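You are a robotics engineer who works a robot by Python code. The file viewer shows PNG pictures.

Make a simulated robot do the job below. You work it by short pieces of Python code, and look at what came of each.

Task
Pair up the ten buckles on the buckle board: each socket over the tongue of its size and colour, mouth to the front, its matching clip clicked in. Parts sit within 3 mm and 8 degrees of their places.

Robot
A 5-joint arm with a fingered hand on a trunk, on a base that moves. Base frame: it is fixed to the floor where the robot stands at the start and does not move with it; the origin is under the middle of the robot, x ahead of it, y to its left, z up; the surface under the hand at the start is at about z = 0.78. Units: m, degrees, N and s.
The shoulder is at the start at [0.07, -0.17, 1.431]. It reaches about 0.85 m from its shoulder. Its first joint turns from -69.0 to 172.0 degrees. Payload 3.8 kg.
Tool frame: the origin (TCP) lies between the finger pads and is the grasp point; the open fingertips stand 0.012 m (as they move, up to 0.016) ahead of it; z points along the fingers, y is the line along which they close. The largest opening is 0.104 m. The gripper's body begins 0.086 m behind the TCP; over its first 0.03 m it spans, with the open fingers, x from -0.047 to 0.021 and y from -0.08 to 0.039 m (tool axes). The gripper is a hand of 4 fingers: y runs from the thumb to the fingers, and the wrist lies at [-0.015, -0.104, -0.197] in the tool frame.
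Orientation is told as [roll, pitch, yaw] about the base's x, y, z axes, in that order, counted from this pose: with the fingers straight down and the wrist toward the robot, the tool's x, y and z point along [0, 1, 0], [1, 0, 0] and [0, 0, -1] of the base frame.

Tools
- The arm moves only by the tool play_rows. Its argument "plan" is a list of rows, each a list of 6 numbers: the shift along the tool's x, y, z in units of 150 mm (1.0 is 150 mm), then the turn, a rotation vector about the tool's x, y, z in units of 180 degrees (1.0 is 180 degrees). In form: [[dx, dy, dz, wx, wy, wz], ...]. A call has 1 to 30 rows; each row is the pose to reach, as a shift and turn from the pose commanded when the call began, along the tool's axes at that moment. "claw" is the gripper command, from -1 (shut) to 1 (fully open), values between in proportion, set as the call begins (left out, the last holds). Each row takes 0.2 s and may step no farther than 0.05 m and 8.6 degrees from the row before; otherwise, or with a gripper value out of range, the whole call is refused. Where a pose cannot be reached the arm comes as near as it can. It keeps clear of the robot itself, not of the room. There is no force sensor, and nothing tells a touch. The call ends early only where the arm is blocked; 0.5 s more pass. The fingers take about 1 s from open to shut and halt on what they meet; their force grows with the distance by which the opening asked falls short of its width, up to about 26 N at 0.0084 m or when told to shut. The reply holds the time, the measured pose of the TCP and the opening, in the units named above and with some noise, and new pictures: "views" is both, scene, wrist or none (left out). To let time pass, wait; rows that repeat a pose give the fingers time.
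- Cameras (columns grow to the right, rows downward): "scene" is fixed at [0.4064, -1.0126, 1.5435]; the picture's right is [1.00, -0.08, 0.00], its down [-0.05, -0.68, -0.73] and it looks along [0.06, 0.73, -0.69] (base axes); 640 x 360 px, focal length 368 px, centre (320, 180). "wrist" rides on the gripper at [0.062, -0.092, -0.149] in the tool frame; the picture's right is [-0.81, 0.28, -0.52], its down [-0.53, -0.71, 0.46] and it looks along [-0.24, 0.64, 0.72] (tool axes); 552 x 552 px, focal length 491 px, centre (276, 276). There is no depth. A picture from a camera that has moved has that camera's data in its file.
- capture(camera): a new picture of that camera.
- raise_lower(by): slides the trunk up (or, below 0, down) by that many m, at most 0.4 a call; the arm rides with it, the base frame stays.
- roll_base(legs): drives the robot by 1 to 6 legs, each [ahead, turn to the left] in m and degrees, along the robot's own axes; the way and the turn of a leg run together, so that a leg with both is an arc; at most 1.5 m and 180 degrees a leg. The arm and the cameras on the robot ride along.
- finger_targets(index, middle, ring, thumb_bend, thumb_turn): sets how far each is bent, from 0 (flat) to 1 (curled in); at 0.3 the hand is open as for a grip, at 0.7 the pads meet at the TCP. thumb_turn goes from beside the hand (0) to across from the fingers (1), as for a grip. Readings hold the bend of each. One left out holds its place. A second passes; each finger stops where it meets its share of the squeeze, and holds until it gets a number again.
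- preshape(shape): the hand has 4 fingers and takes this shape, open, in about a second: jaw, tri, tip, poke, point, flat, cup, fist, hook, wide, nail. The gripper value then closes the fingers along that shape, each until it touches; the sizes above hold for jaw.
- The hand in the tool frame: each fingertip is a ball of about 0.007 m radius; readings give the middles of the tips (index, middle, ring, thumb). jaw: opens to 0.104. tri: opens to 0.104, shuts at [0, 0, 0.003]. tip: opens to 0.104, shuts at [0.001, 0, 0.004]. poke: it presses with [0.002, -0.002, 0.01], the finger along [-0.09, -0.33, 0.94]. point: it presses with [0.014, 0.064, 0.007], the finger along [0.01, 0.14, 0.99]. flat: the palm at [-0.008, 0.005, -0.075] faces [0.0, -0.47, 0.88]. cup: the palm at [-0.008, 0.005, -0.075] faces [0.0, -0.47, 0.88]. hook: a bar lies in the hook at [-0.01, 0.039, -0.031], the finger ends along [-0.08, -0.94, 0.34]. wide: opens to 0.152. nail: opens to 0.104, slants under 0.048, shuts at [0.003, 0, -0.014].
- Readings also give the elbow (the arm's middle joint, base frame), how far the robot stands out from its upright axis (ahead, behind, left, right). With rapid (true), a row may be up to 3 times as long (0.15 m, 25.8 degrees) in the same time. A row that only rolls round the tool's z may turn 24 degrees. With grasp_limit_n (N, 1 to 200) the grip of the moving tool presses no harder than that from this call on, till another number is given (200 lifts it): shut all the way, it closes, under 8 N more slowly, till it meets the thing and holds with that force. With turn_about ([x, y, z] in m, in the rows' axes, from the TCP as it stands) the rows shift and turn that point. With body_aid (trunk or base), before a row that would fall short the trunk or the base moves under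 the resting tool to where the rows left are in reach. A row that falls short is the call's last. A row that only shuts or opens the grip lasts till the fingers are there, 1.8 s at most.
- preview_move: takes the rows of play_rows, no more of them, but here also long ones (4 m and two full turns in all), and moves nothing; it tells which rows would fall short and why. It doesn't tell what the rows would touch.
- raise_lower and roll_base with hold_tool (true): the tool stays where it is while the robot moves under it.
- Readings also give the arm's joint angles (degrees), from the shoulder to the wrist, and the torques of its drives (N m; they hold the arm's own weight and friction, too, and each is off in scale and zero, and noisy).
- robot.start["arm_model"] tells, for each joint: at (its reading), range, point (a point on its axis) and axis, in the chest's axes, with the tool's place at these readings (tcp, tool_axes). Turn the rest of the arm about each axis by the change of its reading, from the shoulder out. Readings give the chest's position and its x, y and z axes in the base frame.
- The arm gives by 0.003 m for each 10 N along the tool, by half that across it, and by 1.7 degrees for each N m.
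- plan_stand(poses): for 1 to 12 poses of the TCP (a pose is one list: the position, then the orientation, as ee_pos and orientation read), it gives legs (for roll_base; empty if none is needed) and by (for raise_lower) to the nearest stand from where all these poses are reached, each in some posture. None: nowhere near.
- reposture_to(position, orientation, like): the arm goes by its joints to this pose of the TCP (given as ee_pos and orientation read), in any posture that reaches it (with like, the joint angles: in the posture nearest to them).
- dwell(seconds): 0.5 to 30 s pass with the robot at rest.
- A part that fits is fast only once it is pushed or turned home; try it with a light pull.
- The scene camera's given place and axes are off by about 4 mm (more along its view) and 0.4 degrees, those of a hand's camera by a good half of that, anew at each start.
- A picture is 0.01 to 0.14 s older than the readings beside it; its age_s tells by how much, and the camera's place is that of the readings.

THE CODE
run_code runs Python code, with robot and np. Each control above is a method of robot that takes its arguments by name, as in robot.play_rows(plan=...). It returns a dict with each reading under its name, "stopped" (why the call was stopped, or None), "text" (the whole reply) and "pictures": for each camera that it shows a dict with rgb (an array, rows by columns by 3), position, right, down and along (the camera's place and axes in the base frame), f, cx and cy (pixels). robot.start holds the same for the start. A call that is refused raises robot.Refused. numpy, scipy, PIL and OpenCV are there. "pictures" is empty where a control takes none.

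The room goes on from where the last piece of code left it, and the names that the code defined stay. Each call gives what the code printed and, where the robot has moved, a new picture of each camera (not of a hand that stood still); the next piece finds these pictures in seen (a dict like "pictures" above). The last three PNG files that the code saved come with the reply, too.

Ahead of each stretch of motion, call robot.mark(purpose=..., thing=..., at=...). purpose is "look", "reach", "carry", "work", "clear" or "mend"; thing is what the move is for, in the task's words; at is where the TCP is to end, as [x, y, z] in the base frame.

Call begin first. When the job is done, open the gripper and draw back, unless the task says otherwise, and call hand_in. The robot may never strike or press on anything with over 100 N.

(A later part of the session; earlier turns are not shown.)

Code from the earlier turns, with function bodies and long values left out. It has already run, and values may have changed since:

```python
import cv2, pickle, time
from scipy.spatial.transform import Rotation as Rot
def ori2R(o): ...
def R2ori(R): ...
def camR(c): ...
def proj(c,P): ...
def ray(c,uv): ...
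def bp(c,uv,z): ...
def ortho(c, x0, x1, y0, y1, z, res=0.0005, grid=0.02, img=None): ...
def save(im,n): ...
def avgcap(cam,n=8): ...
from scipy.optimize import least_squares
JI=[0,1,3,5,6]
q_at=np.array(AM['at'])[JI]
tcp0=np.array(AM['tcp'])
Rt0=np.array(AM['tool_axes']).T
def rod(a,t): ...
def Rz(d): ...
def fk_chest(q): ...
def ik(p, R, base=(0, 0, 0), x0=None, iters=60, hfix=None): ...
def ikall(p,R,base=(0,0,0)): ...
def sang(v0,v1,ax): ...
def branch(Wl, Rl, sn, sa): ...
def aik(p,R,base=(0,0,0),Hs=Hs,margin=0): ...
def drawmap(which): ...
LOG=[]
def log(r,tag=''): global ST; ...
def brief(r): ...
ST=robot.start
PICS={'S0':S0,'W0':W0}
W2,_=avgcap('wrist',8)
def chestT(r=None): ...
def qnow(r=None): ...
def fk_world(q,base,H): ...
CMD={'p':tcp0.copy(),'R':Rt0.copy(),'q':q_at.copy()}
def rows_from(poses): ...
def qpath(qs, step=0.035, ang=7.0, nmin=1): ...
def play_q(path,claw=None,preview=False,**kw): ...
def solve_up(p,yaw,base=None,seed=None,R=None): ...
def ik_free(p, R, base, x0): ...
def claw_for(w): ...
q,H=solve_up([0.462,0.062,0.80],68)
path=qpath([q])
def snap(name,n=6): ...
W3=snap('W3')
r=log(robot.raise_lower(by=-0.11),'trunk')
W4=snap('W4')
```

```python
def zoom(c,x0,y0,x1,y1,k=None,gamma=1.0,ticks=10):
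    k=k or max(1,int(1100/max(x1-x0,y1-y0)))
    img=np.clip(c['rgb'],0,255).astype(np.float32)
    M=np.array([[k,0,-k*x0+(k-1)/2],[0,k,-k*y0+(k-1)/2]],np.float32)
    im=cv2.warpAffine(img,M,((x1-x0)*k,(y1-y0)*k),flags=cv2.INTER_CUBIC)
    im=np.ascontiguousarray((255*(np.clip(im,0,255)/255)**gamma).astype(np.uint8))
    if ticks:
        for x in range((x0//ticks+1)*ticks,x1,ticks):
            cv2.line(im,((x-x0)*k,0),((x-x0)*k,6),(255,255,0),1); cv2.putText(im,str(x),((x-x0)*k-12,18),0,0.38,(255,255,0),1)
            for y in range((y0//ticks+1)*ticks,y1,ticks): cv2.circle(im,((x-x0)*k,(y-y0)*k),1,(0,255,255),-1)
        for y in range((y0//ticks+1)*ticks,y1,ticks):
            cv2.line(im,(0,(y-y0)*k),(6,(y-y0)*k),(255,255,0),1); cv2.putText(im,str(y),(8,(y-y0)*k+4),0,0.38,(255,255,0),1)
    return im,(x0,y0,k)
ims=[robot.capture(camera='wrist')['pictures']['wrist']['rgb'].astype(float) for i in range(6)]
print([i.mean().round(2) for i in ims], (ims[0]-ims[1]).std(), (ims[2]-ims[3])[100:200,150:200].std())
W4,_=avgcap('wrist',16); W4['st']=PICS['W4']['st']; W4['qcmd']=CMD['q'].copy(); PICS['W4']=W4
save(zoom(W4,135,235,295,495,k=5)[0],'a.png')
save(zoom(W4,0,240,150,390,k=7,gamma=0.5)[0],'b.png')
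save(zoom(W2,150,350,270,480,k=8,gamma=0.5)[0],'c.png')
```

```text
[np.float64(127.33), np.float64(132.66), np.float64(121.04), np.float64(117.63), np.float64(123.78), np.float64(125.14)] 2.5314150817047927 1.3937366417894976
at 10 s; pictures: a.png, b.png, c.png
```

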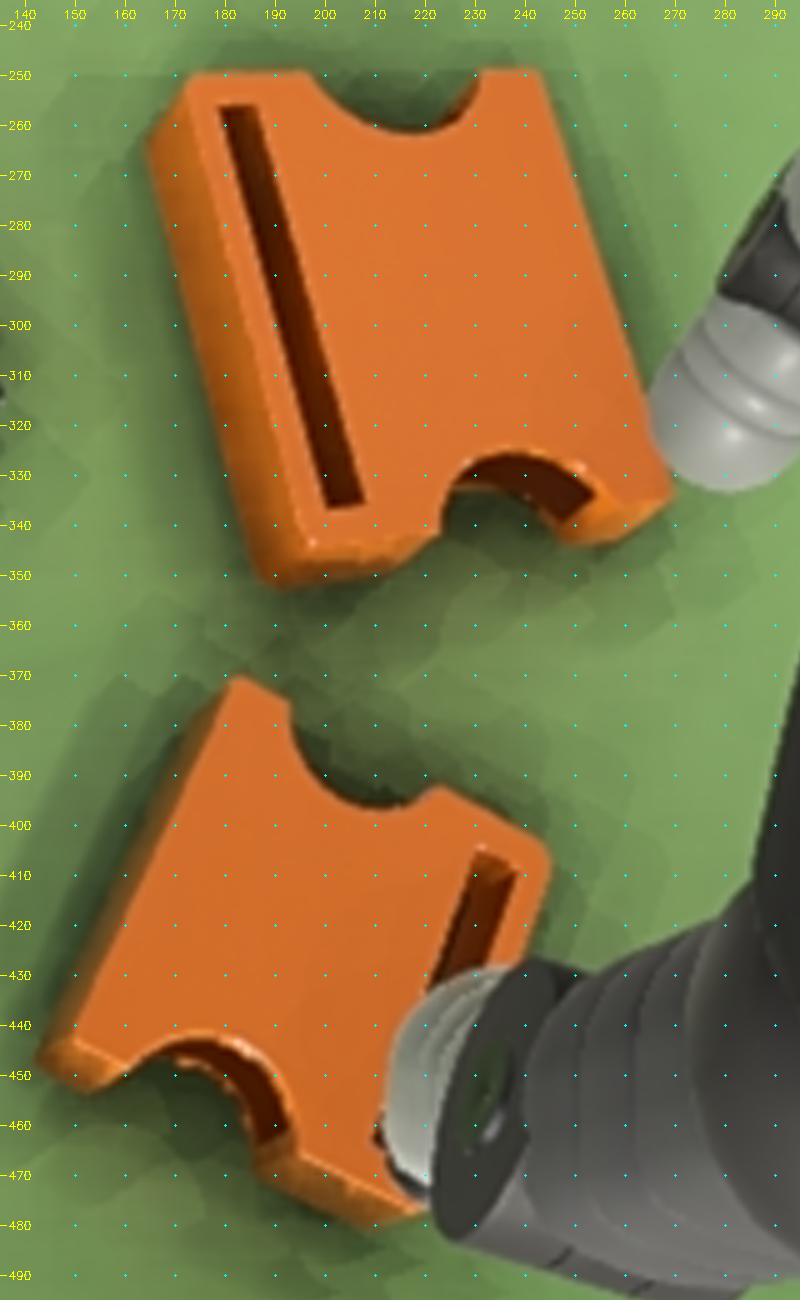

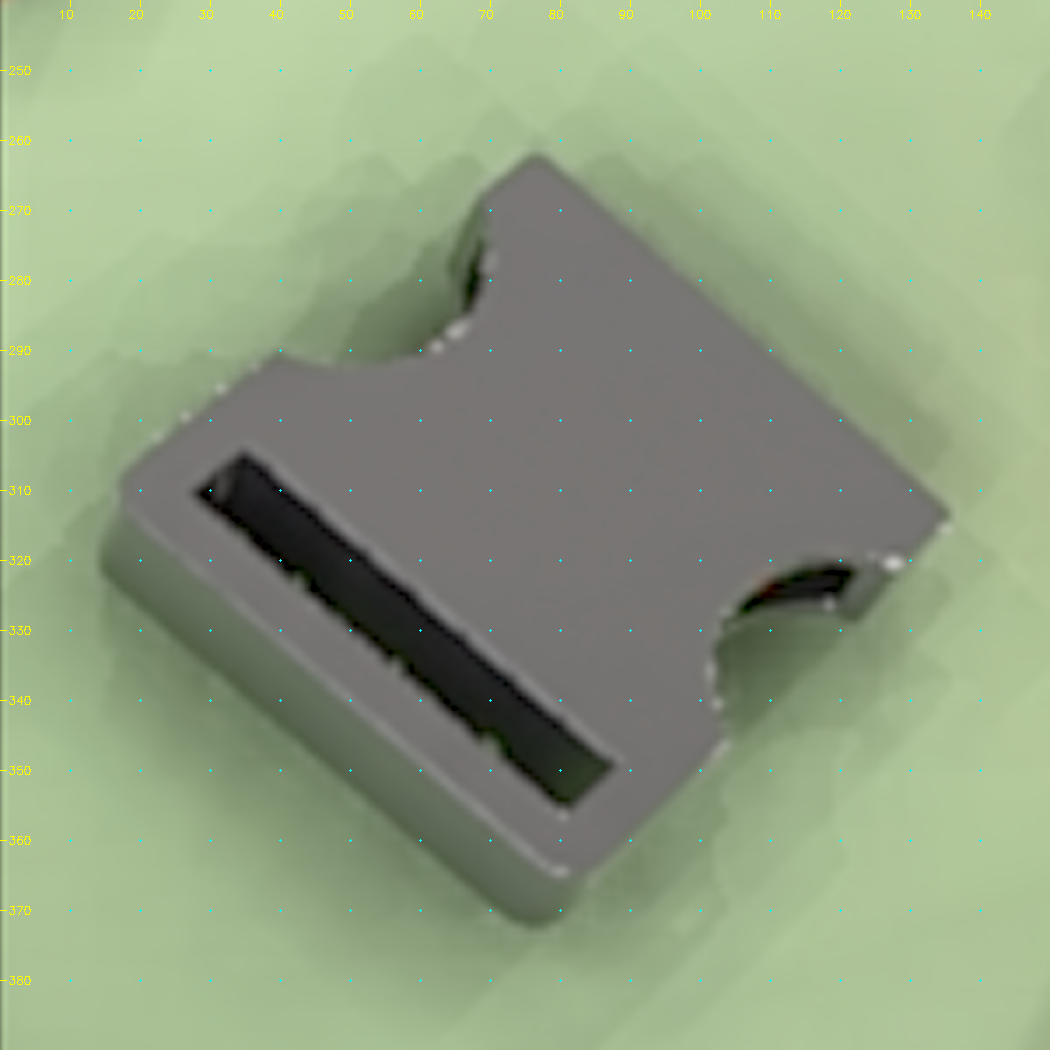

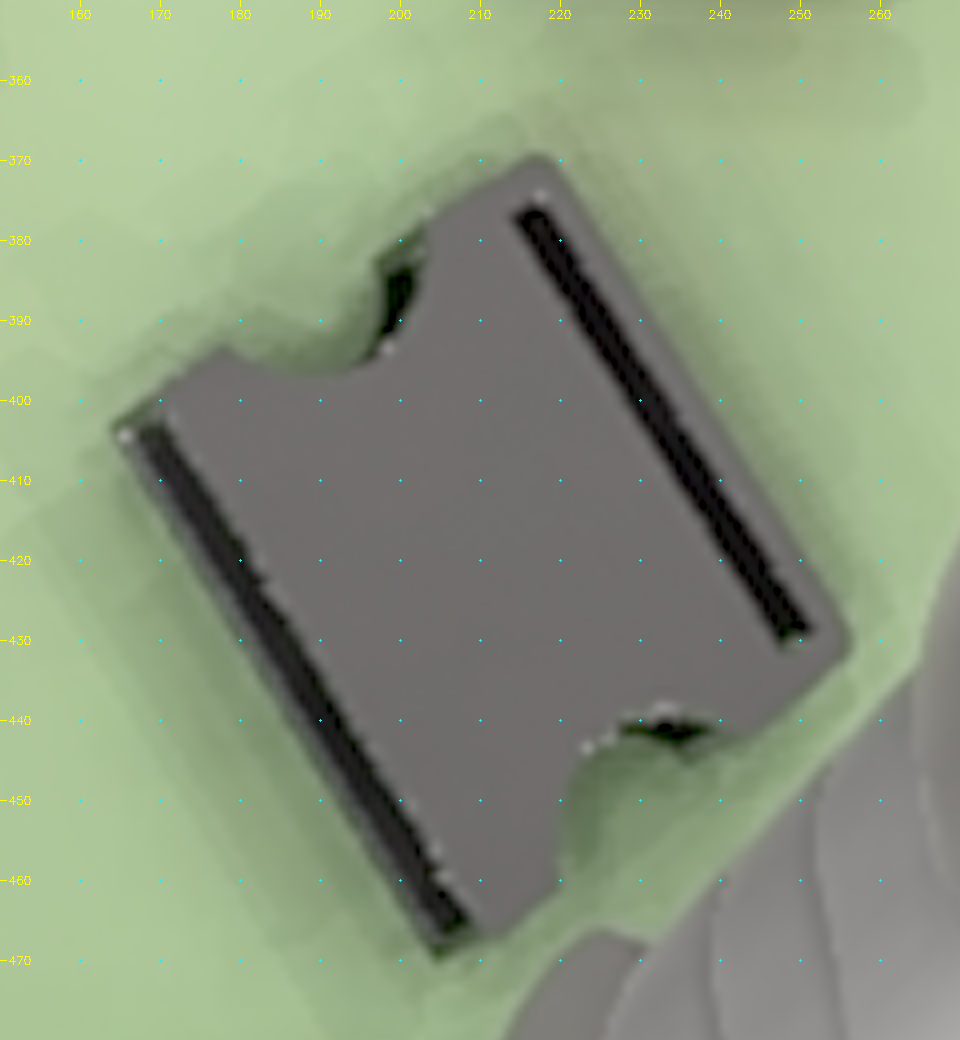

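```python
def stinfo(i): return i
# attach states to early pictures
def clean(r): return {k:v for k,v in r.items() if k not in('pictures','text')}
PICS['W0']['st']=clean(robot.start); PICS['W1']['st']=LOG[0][1]; PICS['W2']['st']=LOG[1][1]
for n in ['W0','W1','W2']: PICS[n]['qcmd']=q_at.copy()
HE=[]
for n in ['W0','W1','W2','W3','W4']:
    c=PICS[n]; b,H=chestT(c['st']); p,R=fk_world(c['qcmd'],b,H)
    pe=np.array(c['st']['ee_pos']); 
    t=R.T@(c['position']-p); Rc=camR(c)@R
    HE.append((t,Rc)); print(n,'ee-fk',R.T@(pe-p)*1000,'cam',t*1000,'rot',Rot.from_matrix(Rc@HE[0][1].T).as_rotvec(degrees=True))
HEt=np.mean([h[0] for h in HE],0); HER=Rot.from_matrix([h[1] for h in HE]).mean().as_matrix(); print(HEt,HER)

def seg(a,b,n,m=0.12):
    t=np.linspace(m,1-m,n)[:,None]; a=np.array(a,float); b=np.array(b,float)
    return a+(b-a)*t, np.tile((b-a)/np.linalg.norm(b-a),(n,1))
class Sock:
    keys=['W','Lf','Lr','H','sw','sl','xn','nl','nd']
    @staticmethod
    def pts(d):
        W,Lf,Lr,H,sw,sl,xn,nl,nd=[d[k] for k in Sock.keys]; P=[];T=[];K=[]
        def add(pt,k): P.append(pt[0]);T.append(pt[1]);K.extend([k]*len(pt[0]))
        xc=-Lf+xn; Rn=(nl*nl+nd*nd)/(2*nd); a0=np.arcsin(min(nl/Rn,1))
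        for z in (H,0):
            add(seg([-Lf,-W/2,z],[-Lf,W/2,z],16,0.07),0); add(seg([Lr,-W/2,z],[Lr,W/2,z],16,0.11),0)
            for s_ in (1,-1):
                add(seg([-Lf,s_*W/2,z],[xc-nl,s_*W/2,z],3,0.3),0); add(seg([xc+nl,s_*W/2,z],[Lr-0.001,s_*W/2,z],6,0.17),0)
                a=np.linspace(-a0*0.8,a0*0.8,9)
                add((np.stack([xc+Rn*np.sin(a),s_*(W/2-nd+Rn-Rn*np.cos(a)),z+0*a],1),np.stack([np.cos(a),s_*np.sin(a),0*a],1)),2 if z>0 else 0)
        for s_ in (1,-1):
            add(seg([s_*sw/2,-sl/2,H],[s_*sw/2,sl/2,H],14,0.08),1); add(seg([-sw/2,s_*sl/2,H],[sw/2,s_*sl/2,H],3,0.3),1)
            add(seg([-Lf,s_*W/2,0],[-Lf,s_*W/2,H],3,0.3),0)
        return np.vstack(P),np.vstack(T),np.array(K)
    @staticmethod
    def inside(P,d):
        x,y,z=P[...,0],np.abs(P[...,1]),P[...,2]; xc=-d['Lf']+d['xn']; Rn=(d['nl']**2+d['nd']**2)/(2*d['nd'])
        m=(x>-d['Lf'])&(x<d['Lr'])&(y<d['W']/2)&(z>=-1e-6)&(z<=d['H']+1e-6)
        m&=~((np.abs(x)<d['sw']/2)&(y<d['sl']/2)); m&=((x-xc)**2+(y-(d['W']/2-d['nd']+Rn))**2>Rn**2)
        return m
def cast(M,d,o,dirs,n=40):
    # o: camera centre in object frame; returns z of first hit or nan
    zs=np.linspace(d['H']-1e-5,1e-5,n); t=(zs[None,:]-o[2])/dirs[:,2:3]
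    ins=M.inside(o+dirs[:,None,:]*t[...,None],d)
    return np.where(ins.any(1),zs[ins.argmax(1)],np.nan)
def objT(x): # x,y,z,yaw(deg),[rx,ry deg]
    R=Rz(x[3])
    if len(x)>4: R=R@Rot.from_rotvec(np.radians([x[4],x[5],0])).as_matrix()
    return np.array(x[:3],float),R
def handmask(c,grow=3):
    m=np.zeros((552,552),np.uint8)
    cv2.fillPoly(m,[np.array([(552,195),(520,188),(470,166),(430,152),(395,157),(368,176),(355,200),(352,255),(325,290),(300,330),(287,375),(283,415),(272,440),(275,480),(310,498),(350,490),(375,460),(440,410),(470,460),(510,510),(552,545)])],1)
    ft=np.array(c['st']['fingertips']); cc=dict(position=HEt,right=HER[0],down=HER[1],along=HER[2],f=491.1,cx=276,cy=276)
    th=proj(cc,ft[3]); ix=proj(cc,ft[0])
    cv2.line(m,tuple(np.int32(th+[6,2])),(310,450),1,66); cv2.circle(m,tuple(np.int32(th)),27,1,-1)
    cv2.line(m,tuple(np.int32(th+[25,8])),(310,450),1,76)
    cv2.line(m,tuple(np.int32(ix)),tuple(np.int32(ix+[30,-45])),1,40); cv2.line(m,tuple(np.int32(ix+[25,-38])),(360,215),1,50)
    return cv2.dilate(m,np.ones((2*grow+1,2*grow+1),np.uint8))
def measure(c,M,d,pose,rng=4.0,mask=None,kinds=None,thr=6):
    t,R=objT(pose) if not isinstance(pose,tuple) else pose
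    P,T,K=M.pts(d); Pw=P@R.T+t; uv=proj(c,Pw); tn=proj(c,Pw+1e-4*T@R.T)-uv; tl=np.linalg.norm(tn,axis=1); tn/=tl[:,None]+1e-12; nr=np.stack([-tn[:,1],tn[:,0]],1)
    ok=(uv>5).all(1)&(uv[:,0]<c['rgb'].shape[1]-5)&(uv[:,1]<c['rgb'].shape[0]-5)&(tl>0.02)
    if mask is not None: ok&=mask[np.clip(uv[:,1].astype(int),0,551),np.clip(uv[:,0].astype(int),0,551)]==0
    if M.inside is not None:
        o=R.T@(c['position']-t); zz=[cast(M,d,o,ray(c,uv+s_*nr)@R) for s_ in (-0.6,0.6,-2.2,2.2)]
        miss=[np.isnan(z) for z in zz]
        sil=(miss[0]!=miss[1])&(miss[0]==miss[2])&(miss[1]==miss[3])
        top=[z>d['H']-3e-5 for z in zz]; te=(top[0]!=top[1])
        ok&=np.where(K==0,sil,np.where(K==1,te,np.where(K==2,sil,True)))
    if kinds is not None: ok&=np.isin(K,kinds)
    ss=np.arange(-rng-1,rng+1.01,0.25)
    if 'g' not in c: c['g']=(255*(np.clip(c['rgb'],0,255)/255.)**0.8).astype(np.float32)
    prof=0
    for k in (-1,0,1):
        q=(uv[:,None,:]+ss[None,:,None]*nr[:,None,:]+k*tn[:,None,:]-0.5).astype(np.float32)
        prof=prof+cv2.remap(c['g'],q[...,0],q[...,1],cv2.INTER_CUBIC)/3
    g=np.linalg.norm(prof[:,4:]-prof[:,:-4],axis=-1); sg=ss[2:-2]
    pk=np.zeros_like(g,bool); pk[:,1:-1]=(g[:,1:-1]>=g[:,:-2])&(g[:,1:-1]>g[:,2:])
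    i=np.argmax(np.where(pk,g,0)*np.exp(-0.5*(sg/(0.7*rng))**2),1); i=np.clip(i,1,len(sg)-2); a=np.arange(len(i))
    gm,g0,gp=g[a,i-1],g[a,i],g[a,i+1]; off=sg[i]+0.25*np.clip(0.5*(gm-gp)/(gm-2*g0+gp-1e-9),-1,1)
    ok&=(g0>thr)&pk[a,i]
    idx=np.where(ok)[0]
    return dict(idx=idx,uv=(uv+off[:,None]*nr)[idx],nr=nr[idx],w=np.clip(g0[idx]/25,0.3,1))
def resid(c,M,d,pose,m,P=None):
    t,R=objT(pose) if not isinstance(pose,tuple) else pose
    if P is None: P=M.pts(d)[0]
    return ((proj(c,P[m['idx']]@R.T+t)-m['uv'])*m['nr']).sum(1)*m['w']
def overlay(c,items,box=None,gamma=0.7,pad=25,k=None):
    allp=[]
    for M,d,pose,m in items:
        t,R=objT(pose) if not isinstance(pose,tuple) else pose; allp.append(proj(c,M.pts(d)[0]@R.T+t))
    if box is None:
        A=np.vstack(allp); box=(int(max(A[:,0].min()-pad,0)),int(max(A[:,1].min()-pad,0)),int(min(A[:,0].max()+pad,c['rgb'].shape[1])),int(min(A[:,1].max()+pad,c['rgb'].shape[0])))
    im,(x0,y0,k)=zoom(c,*box,gamma=gamma,k=k,ticks=0)
    f=lambda p:(int(round((p[0]-x0)*k-0.5)),int(round((p[1]-y0)*k-0.5)))
    for uv,(M,d,pose,m) in zip(allp,items):
        for p in uv: cv2.circle(im,f(p),1,(0,80,255),-1)
        if m is not None:
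            for p,q in zip(uv[m['idx']],m['uv']): cv2.circle(im,f(p),2,(0,255,255),-1); cv2.circle(im,f(q),1,(255,0,0),-1)
    return im
def sockdims(s):
    k=s/1000
    return dict(W=k+0.007,Lf=0.0165+0.43*k,Lr=0.0055,H=0.008+0.12*k,sw=0.0046,sl=k+0.001,xn=0.008+0.2*k,nl=0.005+0.12*k,nd=0.004+0.06*k)
SD={s:sockdims(s) for s in (20,25,32,38,50)}
SOCK={'o32':[0.4795,0.056,0.783,-22],'o50':[0.460,0.1305,0.783,197],'b32':[0.396,0.097,0.783,-124],'o38':[0.594,0.173,0.783,98],'b50':[0.588,0.082,0.783,39],'b20':[0.380,0.2425,0.783,90]}
for n in ['W2','W4']:
    c=PICS[n]; im=overlay(c,[(Sock,SD[int(k[1:])],v,None) for k,v in SOCK.items()],box=(0,60,330,500),k=3); 
    mk=cv2.resize(handmask(c)[60:500,0:330],None,fx=3,fy=3,interpolation=cv2.INTER_NEAREST); im[mk>0]=im[mk>0]*[1,0.6,1]
    save(im,'a.png' if n=='W2' else 'b.png')
```

```text
W0 ee-fk [-0.2999  0.6     1.0001] cam [  61.7798  -91.8938 -147.1124] rot [-0.  0. -0.]
W1 ee-fk [0.2536 0.0108 0.4999] cam [  63.7004  -90.1944 -148.6127] rot [ 0.0545 -0.0257 -0.0281]
W2 ee-fk [0.1276 1.0661 1.7   ] cam [  62.372   -90.8959 -147.5125] rot [ 0.0582  0.0464 -0.1712]
W3 ee-fk [-1.1508  0.3569  0.5453] cam [  61.4508  -89.7555 -147.2549] rot [ 0.0889  0.0154 -0.0817]
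W4 ee-fk [-0.5515  1.8404  0.2453] cam [  61.0958  -90.367  -147.3549] rot [ 0.0081 -0.0294 -0.0223]
[ 0.0621 -0.0906 -0.1476] [[-0.8103  0.2756 -0.5172]
 [-0.5331 -0.7131  0.4552]
 [-0.2434  0.6446  0.7248]]
at 10 s; pictures: a.png, b.png
```

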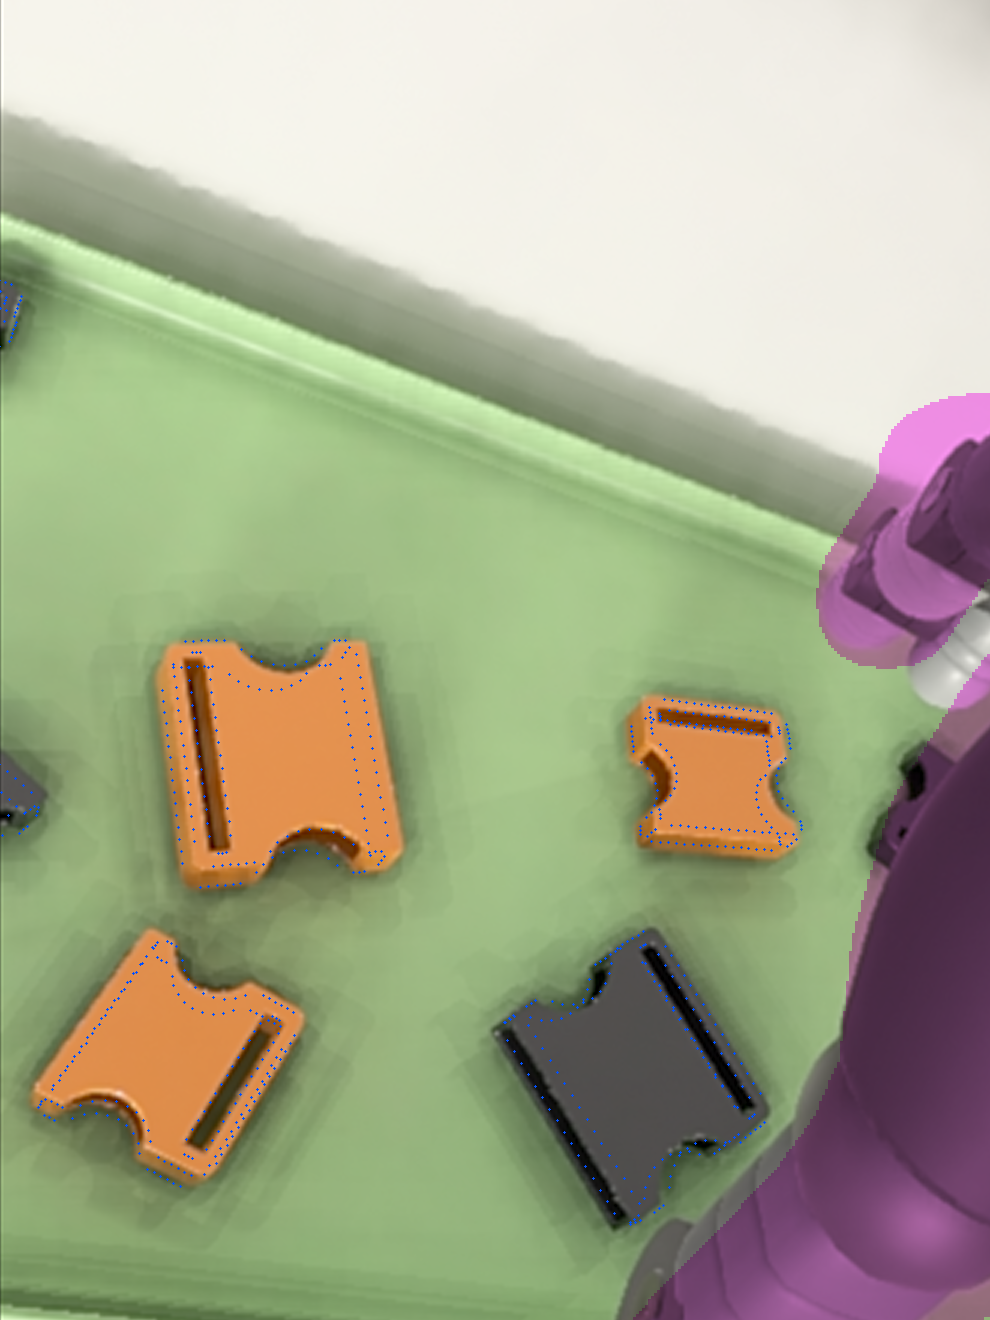

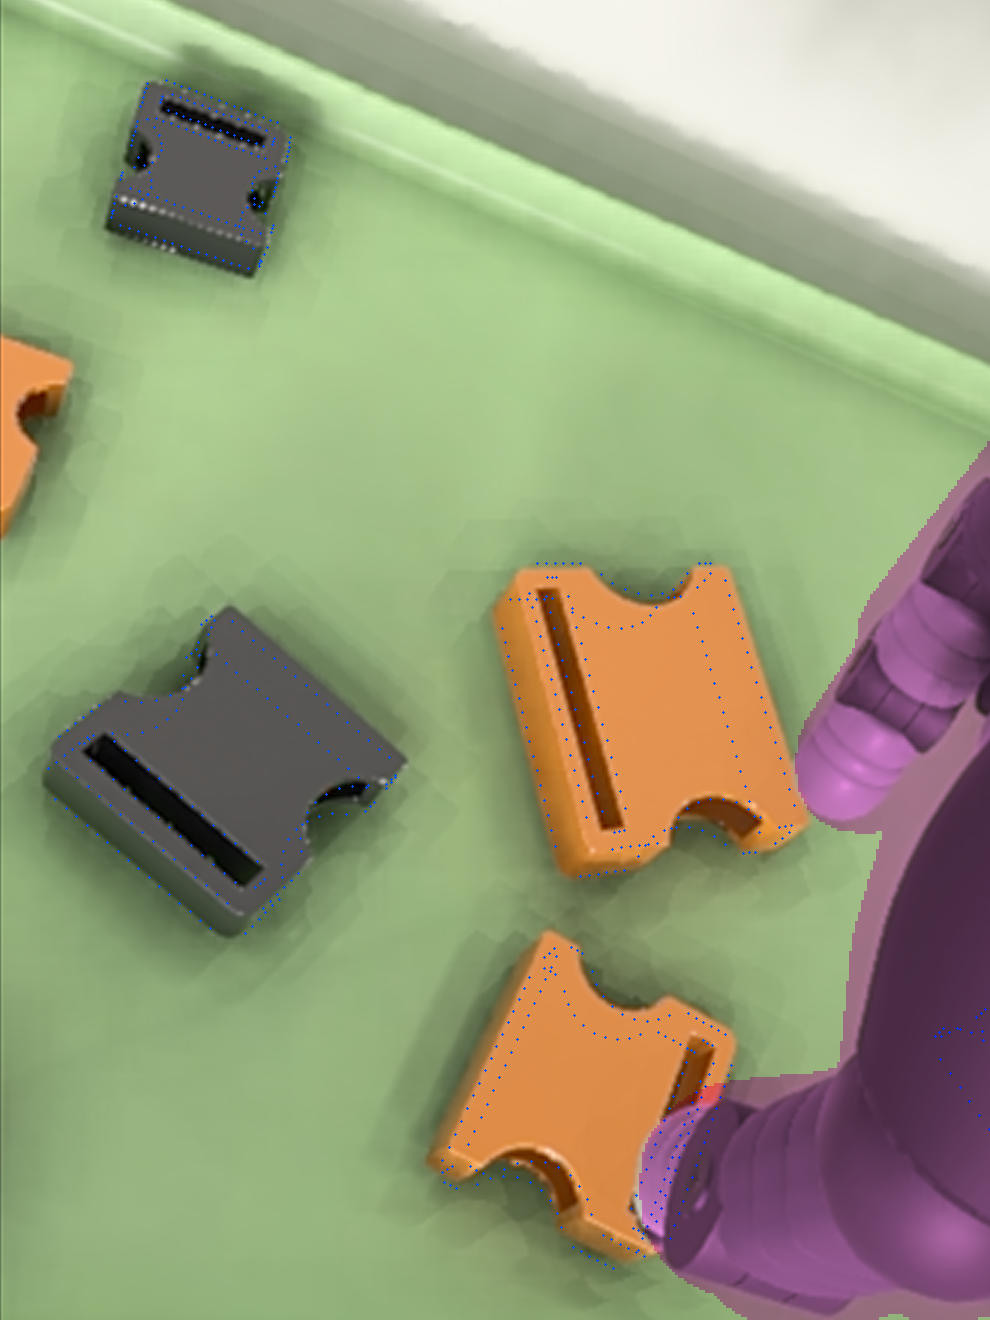

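```python
DT=np.array([-0.0001,0.0011,0.0011])
HE0t=HEt-DT; HE0R=HER.copy()
he=np.zeros(6)   # mm, deg
def tool_est(c):
    b,H=chestT(c['st']); p,R=fk_world(c['qcmd'],b,H); p=p+R@DT
    pe=np.array(c['st']['ee_pos']); 
    pc=c.get('position0',c['position'])-R@HE0t
    return (p+pe+pc)/3,R
def setcam(c,he_,dv=np.zeros(6),tool=None,out=None):
    if 'position0' not in c: c['position0']=np.array(c['position']); c['R0']=camR(c); c['tool']=tool_est(c)
    p,R=tool or c['tool']
    p=p+dv[:3]*1e-3; R=Rot.from_rotvec(np.radians(dv[3:])).as_matrix()@R
    Rc=Rot.from_rotvec(np.radians(he_[3:])).as_matrix()@HE0R@R.T
    o=c if out is None else out
    o.update(position=p+R@(HE0t+he_[:3]*1e-3),right=Rc[0],down=Rc[1],along=Rc[2],f=491.1,cx=276.,cy=276.); o['toolfit']=(p,R)
    return o
def toolcam(he_):
    Rc=Rot.from_rotvec(np.radians(he_[3:])).as_matrix()@HE0R
    return dict(position=HE0t+he_[:3]*1e-3,right=Rc[0],down=Rc[1],along=Rc[2],f=491.1,cx=276.,cy=276.)
def camR(c): return np.array([c['right'],c['down'],c['along']],float)
# index fingertip outline
c=PICS['W4']; ft=np.array(c['st']['fingertips']); uv=proj(toolcam(he),ft[0]); print(uv)
im,(x0,y0,k)=zoom(c,250,270,330,345,k=12,ticks=10)
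dist=np.linalg.norm(ft[0]-HE0t); cv2.circle(im,(int((uv[0]-x0)*k),int((uv[1]-y0)*k)),int(0.007/dist*491.1*k),(255,0,0),1); save(im,'c.png')
VIEWS={'W2':['o32','o50','o38','b50'],'W3':['o32','o50','b32','b20'],'W4':['o32','o50','b32','b20']}
def ba(VIEWS,sizes,iters=4,rngs=(5,3,2,2),zf0=0.783):
    global he,ZF
    names=sorted({n for v in VIEWS.values() for n in v}); vs=list(VIEWS)
    DV={v:PICS[v].get('dv',np.zeros(6)) for v in vs}; D0={s:dict(SD[s]) for s in sizes}
    x=np.r_[he,(ZF-zf0)*1e3,np.concatenate([DV[v] for v in vs]),np.concatenate([[SOCK[n][0]*1e3,SOCK[n][1]*1e3,SOCK[n][3]] for n in names]),np.concatenate([[SD[s][k]*1e3 for k in Sock.keys] for s in sizes])]
    def un(x):
        i=7; dv={v:x[i+6*j:i+6*j+6] for j,v in enumerate(vs)}; i+=6*len(vs); z=zf0+x[6]*1e-3
        po={n:[x[i+3*j]*1e-3,x[i+3*j+1]*1e-3,z,x[i+3*j+2]] for j,n in enumerate(names)}; i+=3*len(names)
        dd={s:dict(zip(Sock.keys,x[i+9*j:i+9*j+9]*1e-3)) for j,s in enumerate(sizes)}
        return x[:6],z,dv,po,dd
    for it in range(iters):
        h,z,dv,po,dd=un(x); ms={}
        for v in vs:
            c=setcam(PICS[v],h,dv[v]); mk=handmask(c)
            for n in VIEWS[v]: ms[v,n]=measure(c,Sock,dd[int(n[1:])],po[n],rng=rngs[it],mask=mk)
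        def f(x):
            h,z,dv,po,dd=un(x); R_=[]; PP={s:Sock.pts(dd[s])[0] for s in sizes}
            for v in vs:
                c=setcam(PICS[v],h,dv[v],out={})
                for n in VIEWS[v]:
                    e=resid(c,Sock,None,po[n],ms[v,n],P=PP[int(n[1:])])/0.5; R_.append(e/(1+(e/1.5)**2)**0.25)
                R_.append(dv[v]/[.35,.35,.35,.04,.04,.06])
            R_.append(h/[2,2,2,.25,.25,.25])
            for s in sizes: R_.append([(dd[s][k]-D0[s][k])/0.002 for k in Sock.keys]); R_.append([(dd[s]['sl']-s/1000-0.001)/0.001])
            return np.concatenate(R_)
        sol=least_squares(f,x,method='lm',max_nfev=1200); x=sol.x
    h,z,dv,po,dd=un(x); he=h.copy(); ZF=z; SOCK.update(po); SD.update(dd)
    for v in vs: PICS[v]['dv']=dv[v]; setcam(PICS[v],he,dv[v])
    sd=np.sqrt(np.diag(np.linalg.inv(sol.jac.T@sol.jac)))
    print('he',he,sd[:6],'z',z,sd[6],'rms',np.sqrt(np.mean(sol.fun**2)))
    for s in sizes: print(s,{k:round(v*1e3,2) for k,v in SD[s].items()})
    for v in vs: print(v,dv[v])
    return ms
ZF=0.783
t0=time.time(); ms=ba(VIEWS,[20,32,38,50]); print(time.time()-t0, SOCK)
for v,fn in (('W2','a.png'),('W4','b.png')):
    save(overlay(PICS[v],[(Sock,SD[int(n[1:])],SOCK[n],ms[v,n]) for n in VIEWS[v]],k=4 if v=='W2' else 3),fn)
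```

```text
[288.3923 314.0185]
he [-0.1659 -0.2912  0.0131 -0.0342 -0.0749 -0.1207] [1.9859 1.9847 2.     0.159  0.137  0.1735] z 0.7781845476942234 2.3241442748138774 rms 0.6362355857415556
20 {'W': np.float64(27.71), 'Lf': np.float64(26.71), 'Lr': np.float64(3.2), 'H': np.float64(10.08), 'sw': np.float64(2.63), 'sl': np.float64(19.53), 'xn': np.float64(12.49), 'nl': np.float64(7.32), 'nd': np.float64(5.13)}
32 {'W': np.float64(40.02), 'Lf': np.float64(33.64), 'Lr': np.float64(6.15), 'H': np.float64(10.75), 'sw': np.float64(4.62), 'sl': np.float64(31.91), 'xn': np.float64(15.26), 'nl': np.float64(9.01), 'nd': np.float64(6.55)}
38 {'W': np.float64(46.04), 'Lf': np.float64(35.85), 'Lr': np.float64(5.52), 'H': np.float64(11.51), 'sw': np.float64(3.11), 'sl': np.float64(38.05), 'xn': np.float64(17.66), 'nl': np.float64(10.55), 'nd': np.float64(7.49)}
50 {'W': np.float64(58.19), 'Lf': np.float64(42.69), 'Lr': np.float64(6.08), 'H': np.float64(12.84), 'sw': np.float64(4.57), 'sl': np.float64(49.63), 'xn': np.float64(20.29), 'nl': np.float64(12.14), 'nd': np.float64(8.89)}
W2 [ 0.3108  0.0305  0.1653  0.0077 -0.039   0.0673]
W3 [-0.3043  0.0526 -0.2835 -0.0048  0.025  -0.0207]
W4 [-0.0063 -0.0831  0.1182  0.0013  0.0141 -0.0521]
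9.705628395080566 {'o32': [np.float64(0.4820276857853343), np.float64(0.058761408984525136), np.float64(0.7781845476942234), np.float64(-21.41231209475269)], 'o50': [np.float64(0.461377991791244), np.float64(0.13313577183206043), np.float64(0.7781845476942234), np.float64(197.47808906609208)], 'b32': [np.float64(0.3961488275683386), np.float64(0.10022711070539467), np.float64(0.7781845476942234), np.float64(-124.4264214699601)], 'o38': [np.float64(0.5968198006497888), np.float64(0.17650977946557223), np.float64(0.7781845476942234), np.float64(97.8348172157609)], 'b50': [np.float64(0.5926346906344097), np.float64(0.08501709414275865), np.float64(0.7781845476942234), np.float64(38.560432826641836)], 'b20': [np.float64(0.3797372948420982), np.float64(0.2471089095968063), np.float64(0.7781845476942234), np.float64(89.8069633113932)]}
at 10 s; pictures: c.png, a.png, b.png
```

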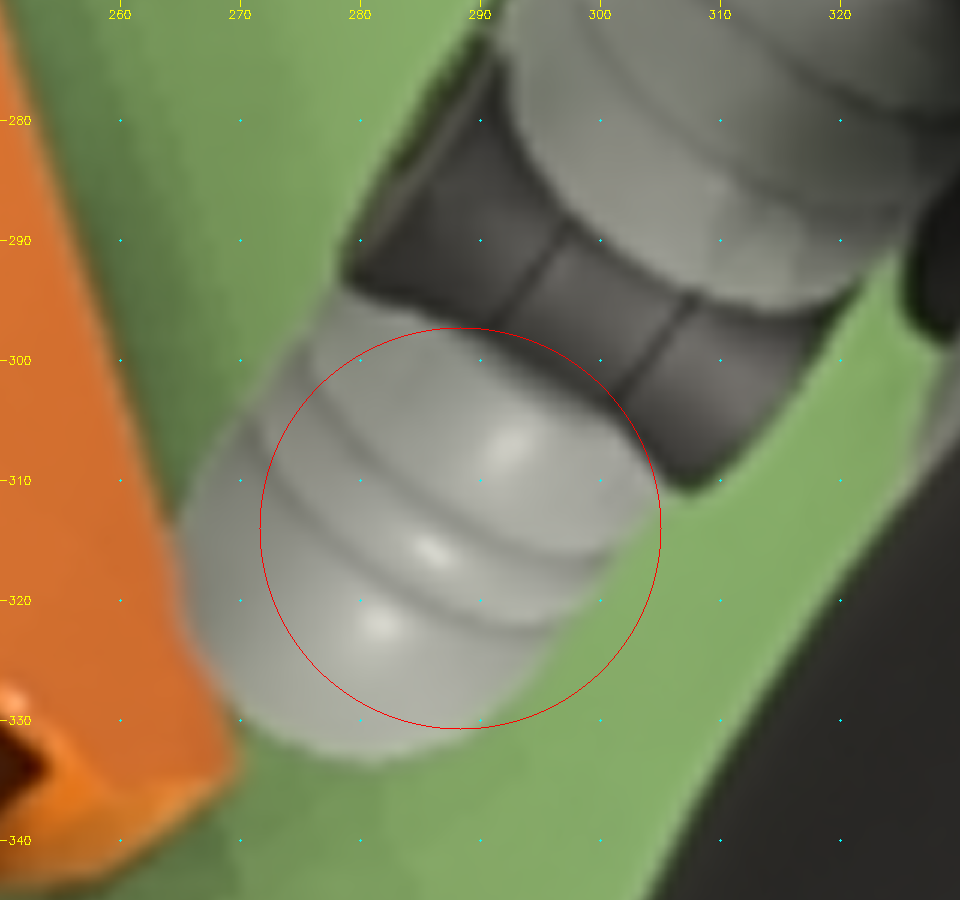

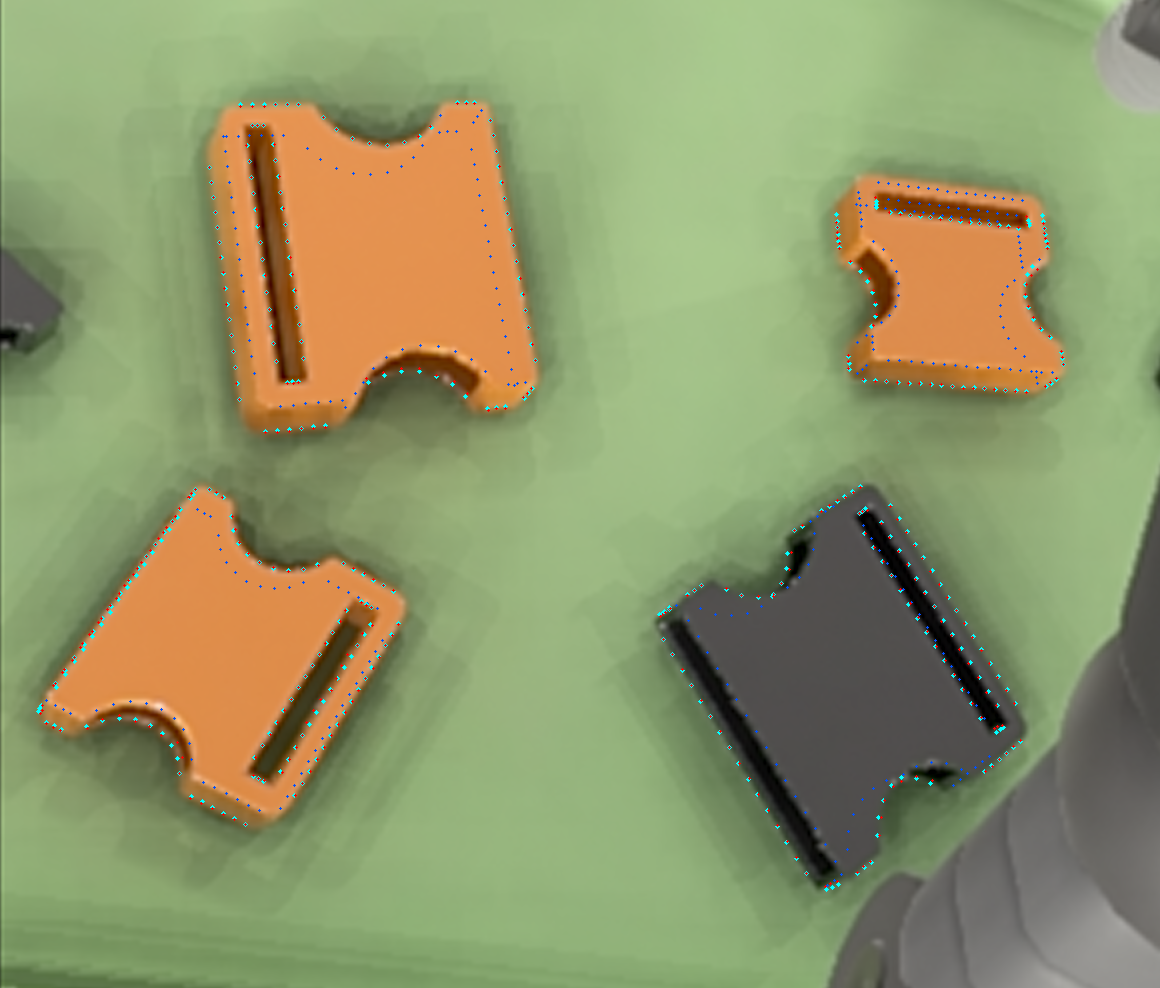

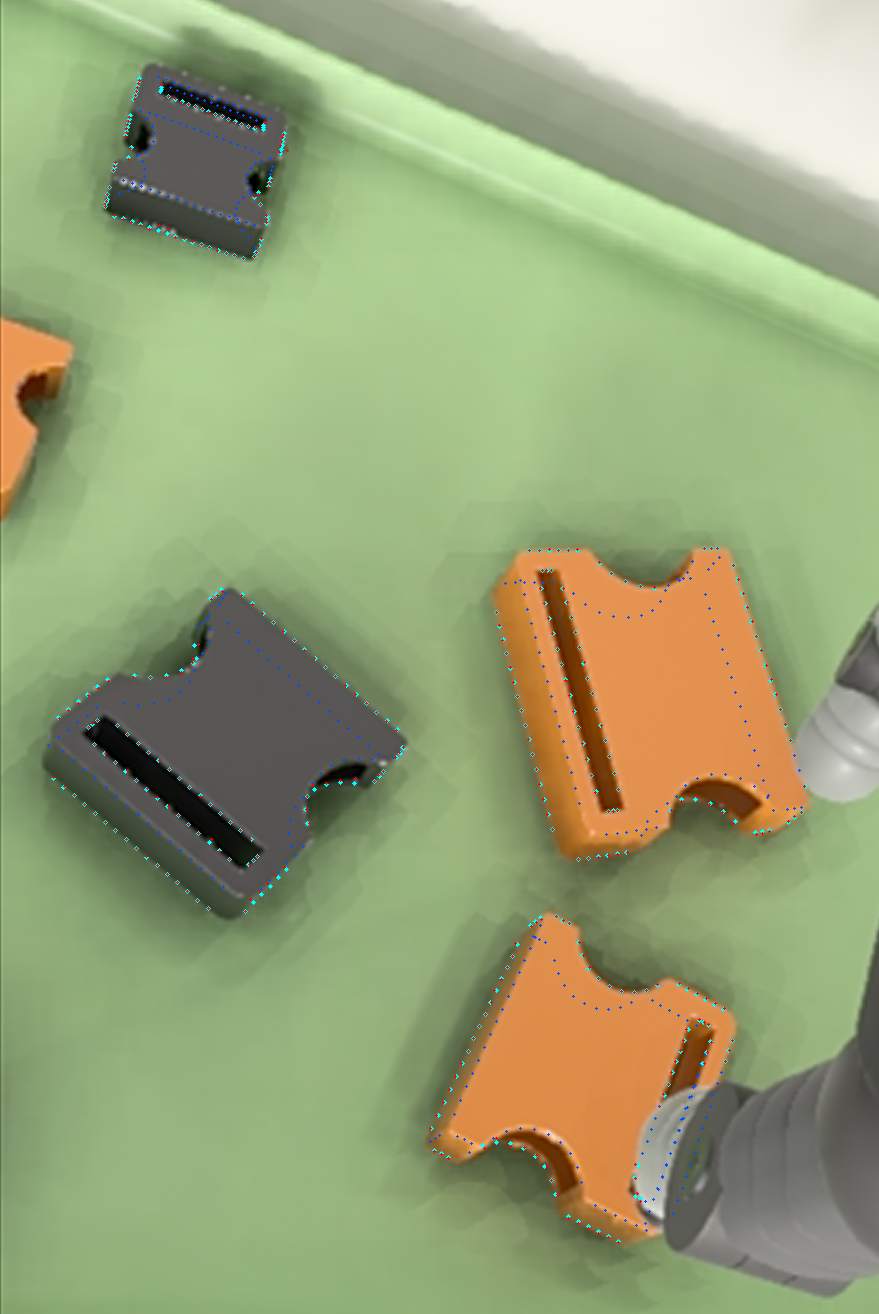

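```python
def sockdims(s):
    k=s/1000
    return dict(W=k+0.008,Lf=0.01755+0.503*k,Lr=0.0061,H=0.0071+0.115*k,sw=0.0046,sl=k-0.0002,xn=0.0063+0.28*k,nl=0.00345+0.174*k,nd=0.0024+0.13*k)
SD={s:sockdims(s) for s in (20,25,32,38,50)}
def ballcirc(tc,C,rad,angs):
    v=C-tc['position']; D=np.linalg.norm(v); v=v/D
    e1=tc['right']-v*(tc['right']@v); e1/=np.linalg.norm(e1); e2=np.cross(v,e1)
    a=np.radians(angs); return proj(tc,C+rad*(np.cos(a)[:,None]*e1+np.sin(a)[:,None]*e2))
tiles=[]
tc=toolcam(he)
for n,i,box in [('W0',0,(255,225,345,315)),('W2',1,(275,235,365,325)),('W0',3,(160,462,250,552)),('W4',3,(190,410,280,500))]:
    c=PICS[n]; ft=np.array(c['st']['fingertips']); print(n,ft[i],proj(tc,ft[i]))
    im,(x0,y0,k)=zoom(c,*box,k=7)
    for j in (0,1,3):
        for p in ballcirc(tc,ft[j],0.007,np.arange(0,360,10)): cv2.circle(im,(int((p[0]-x0)*k),int((p[1]-y0)*k)),1,(255,0,0),-1)
    tiles.append(im)
save(np.vstack([np.hstack(tiles[:2]),np.hstack(tiles[2:])]),'a.png'); print(PICS['W4']['st']['fingertips'])
```

```text
W0 [0.006  0.058  0.0031] [293.6844 258.3374]
W2 [-0.011   0.0592  0.0032] [323.9459 276.6575]
W0 [ 0.0003 -0.0586  0.0019] [212.9904 538.18  ]
W4 [-0.0001 -0.031   0.0027] [242.3922 451.4467]
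[[-0.0001, 0.03, 0.0038], [-0.009, -0.0039, -0.0472], [-0.0247, -0.0076, -0.0545], [-0.0001, -0.031, 0.0027]]
at 10 s; pictures: a.png
```

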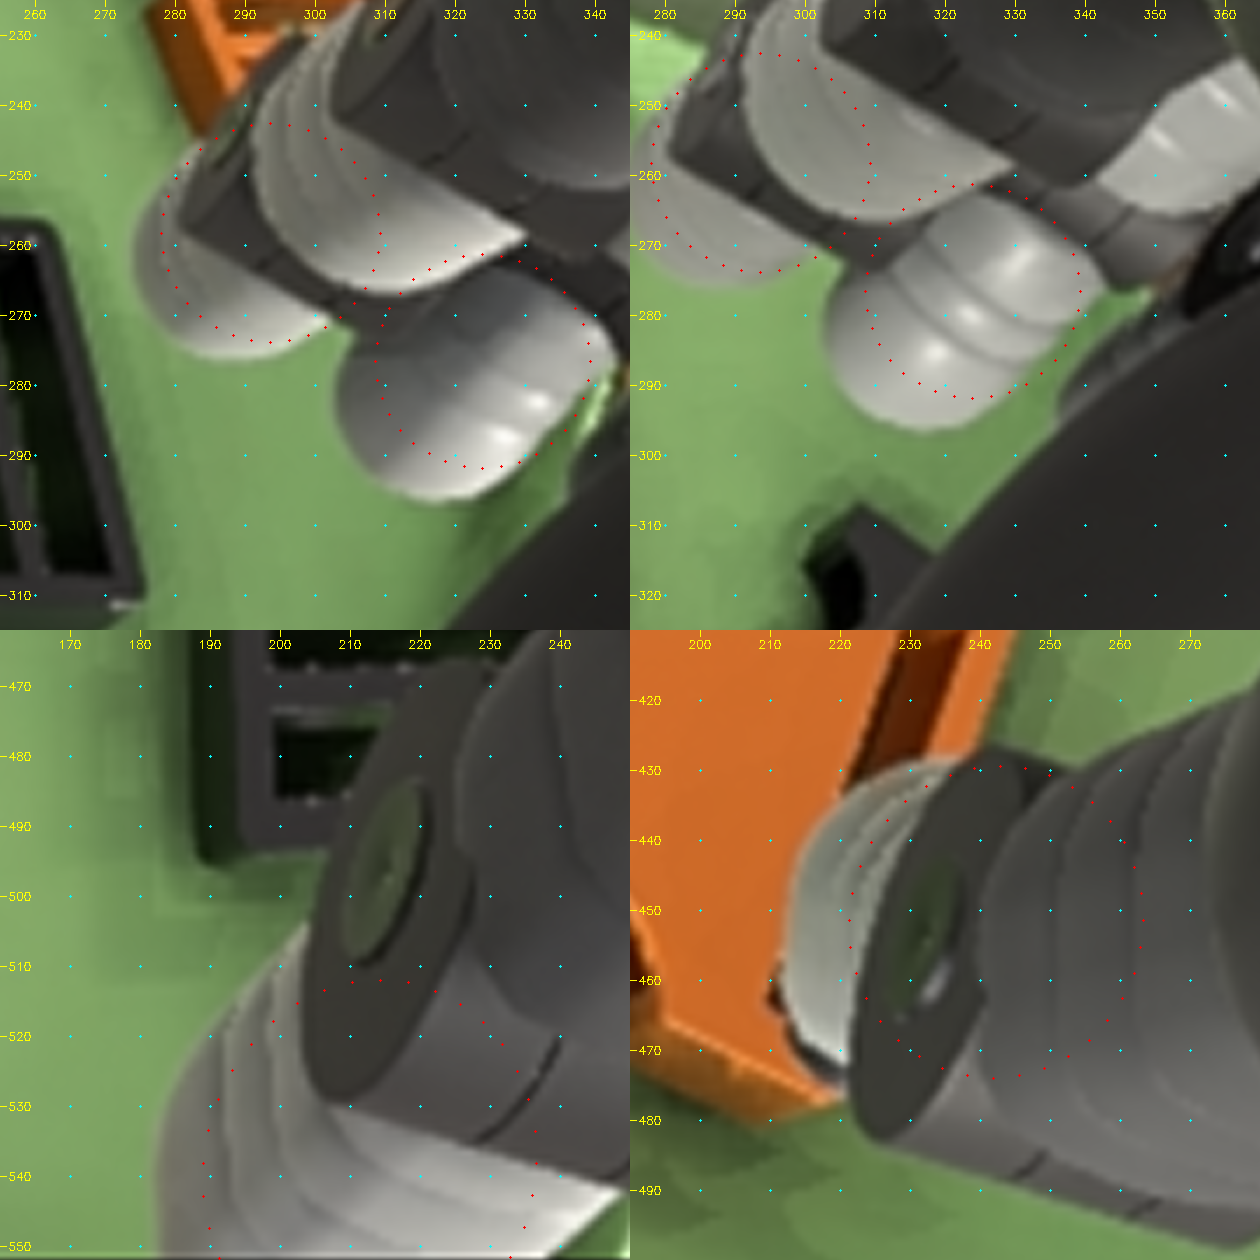

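```python
HEP=np.r_[1.7*HE0R[0]-0.5*HE0R[1],0,0,0]
he=he.copy(); he[:3]=HEP[:3]
BS={'list':[chestT(r_)[0] for t_,r_ in LOG[1:]],'H':1.4313-0.11}
def base_est(): return np.mean(BS['list'],0)
_log=log
def log(r,tag=''):
    _log(r,tag)
    if 'chest position' in r:
        if tag=='base': BS['list']=[]
        BS['list'].append(chestT(r)[0]); LOG[-1][1]['qcmd']=CMD['q'].copy(); LOG[-1][1]['Hcmd']=BS['H']
    return r
def trunk(by):
    r=None
    if abs(by)<2e-4: return ST
    BS['H']+=by; r=log(robot.raise_lower(by=float(by)),'trunk')
    extra=[k for k in r if k not in robot.start and k!='pictures' and 'joints allow' not in k]
    if r['stopped'] or extra: print('!!',r['stopped'],{k:r[k] for k in extra})
    return r
def tool_now():
    p,R=fk_world(CMD['q'],base_est(),BS['H']); return p+R@DT,R
def yaw_of(R): return np.degrees(np.arctan2(R[1,1],R[0,1]))
def snap(name,n=4):
    c,_=avgcap('wrist',n); c['st']=clean(ST); c['qcmd']=CMD['q'].copy(); c['Hcmd']=BS['H']; c['base']=base_est()
    c['position0']=np.array(c['position']); c['R0']=camR(c); c['tool']=tool_now(); setcam(c,he); PICS[name]=c; return c
def solve_tool(p,yaw,base=None,seed=None,R=None):
    R=ori2R([0,0,yaw]) if R is None else R
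    return solve_up(np.asarray(p)-R@DT,yaw,base_est() if base is None else base,np.r_[CMD['q'],BS['H']] if seed is None else seed,R=R)
def play_q(path,claw=None,preview=False,**kw):
    r=None
    for i in range(0,len(path),30):
        chunk=path[i:i+30]; poses=[fk_chest(q)[:2] for q in chunk]; rows=rows_from(poses)
        if preview: return robot.preview_move(plan=rows)
        if claw is not None: kw['claw']=float(claw)
        r=robot.play_rows(plan=rows,**kw)
        CMD.update(p=poses[-1][0],R=poses[-1][1],q=np.array(chunk[-1])); log(r,'rows')
        extra=[k for k in r if k not in robot.start and k!='pictures' and 'joints allow' not in k]
        if r['stopped'] or extra: print('!!',r['stopped'],{k:r[k] for k in extra})
        if np.abs(qnow()-CMD['q']).max()>0.6: print('!! joints off',qnow()-CMD['q'])
        if r['stopped']: break
    return r
def fitpose(c,M,d,pose,free=(0,1,3),rngs=(6,4,2.5,2),mask=None,prior=None,kinds=None):
    pose=np.array(pose,float); free=list(free); sc=np.array([1e-3,1e-3,1e-3,1,1,1])[:len(pose)]; P=M.pts(d)[0]
    if mask is None: mask=handmask(c)
    p00=pose.copy()
    for rng in rngs:
        m=measure(c,M,d,pose,rng=rng,mask=mask,kinds=kinds)
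        def f(x):
            p=pose.copy(); p[free]+=x*sc[free]; e=resid(c,M,d,p,m,P=P)/0.5; e=e/(1+(e/(0.6*rng))**2)**0.25
            if prior is not None: e=np.r_[e,((p-p00)/sc/np.array(prior))[free]]
            return e
        sol=least_squares(f,np.zeros(len(free))); pose[free]+=sol.x*sc[free]
    e=resid(c,M,d,pose,m,P=P); m['rms']=np.sqrt(np.mean(e**2)); m['med']=np.median(np.abs(e)); m['n']=len(e)
    try: m['sd']=np.sqrt(np.diag(np.linalg.inv(sol.jac.T@sol.jac)))
    except Exception: m['sd']=None
    return pose,m
def notch_pt(pose,d):
    t,R=objT(pose); return t+R@np.array([-d['Lf']+d['xn'],0,0])
c=PICS['W4']; c['tool']=tool_now(); setcam(c,he)
po,m=fitpose(c,Sock,SD[32],SOCK['o32'],free=(0,1,2,3)); print(po,m['rms'],m['n'],m['sd'])
po2,m2=fitpose(c,Sock,SD[50],SOCK['o50'],free=(0,1,2,3)); print(po2,m2['rms'],m2['n'],m2['sd'])
po3,m3=fitpose(c,Sock,SD[32],SOCK['b32'],free=(0,1,2,3)); print(po3,m3['rms'],m3['n'],m3['sd'])
ZF=np.mean([po[2],po2[2],po3[2]]); po[2]=ZF
po,m=fitpose(c,Sock,SD[32],po); SOCK['o32']=po; g=notch_pt(po,SD[32]); print(ZF,g,tool_now()[0])
q,H=solve_tool([g[0],g[1],ZF+0.0115+0.015],po[3]+90); print(q,H,BS['H'])
r=play_q(qpath([q])); r=trunk(H-BS['H']); brief(r); print(r['joint torques'])
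W5=snap('W5'); p5,m=fitpose(W5,Sock,SD[32],po,free=(0,1,2,3)); print(p5,m['rms'],m['n'],m['sd'],notch_pt(p5,SD[32]),tool_now()[0])
save(overlay(W5,[(Sock,SD[32],p5,m)],pad=50),'a.png')
```

```text
[  0.483    0.0592   0.7802 -21.3141] 0.4008563891653599 73 [0.2052 0.1457 0.4787 0.1833]
[  0.4623   0.1334   0.7799 197.3542] 0.21382216497157563 96 [0.1556 0.2105 0.3481 0.1381]
[   0.3977    0.1014    0.7778 -124.378 ] 0.4288679489768982 102 [0.0693 0.1838 0.3931 0.1459]
0.7792730718099398 [0.4663 0.066  0.7793] [0.4623 0.0631 0.8692]
[-53.005   90.1602  93.827   -4.3834  90.9175] 1.254386344013269 1.3213
t 12.5 pos [0.4666, 0.066, 0.8065] ori [0.0, 0.0, 68.8] w 0.0454 q [-53.   90.1  93.7  -4.3  91. ] base [-0.1358, -0.104, 69.9] chest [-0.1359, -0.101, 1.2544] stopped None
[3.48, 9.6, 0.22, 0.84, 0.13, 0.22, 0.03]
[  0.487    0.0611   0.7764 -21.2424] 0.7460628597426389 32 [0.3526 0.3482 0.7347 0.2897] [0.4698 0.0678 0.7764] [0.4661 0.0663 0.8058]
at 13 s; pictures: scene, wrist, a.png
```

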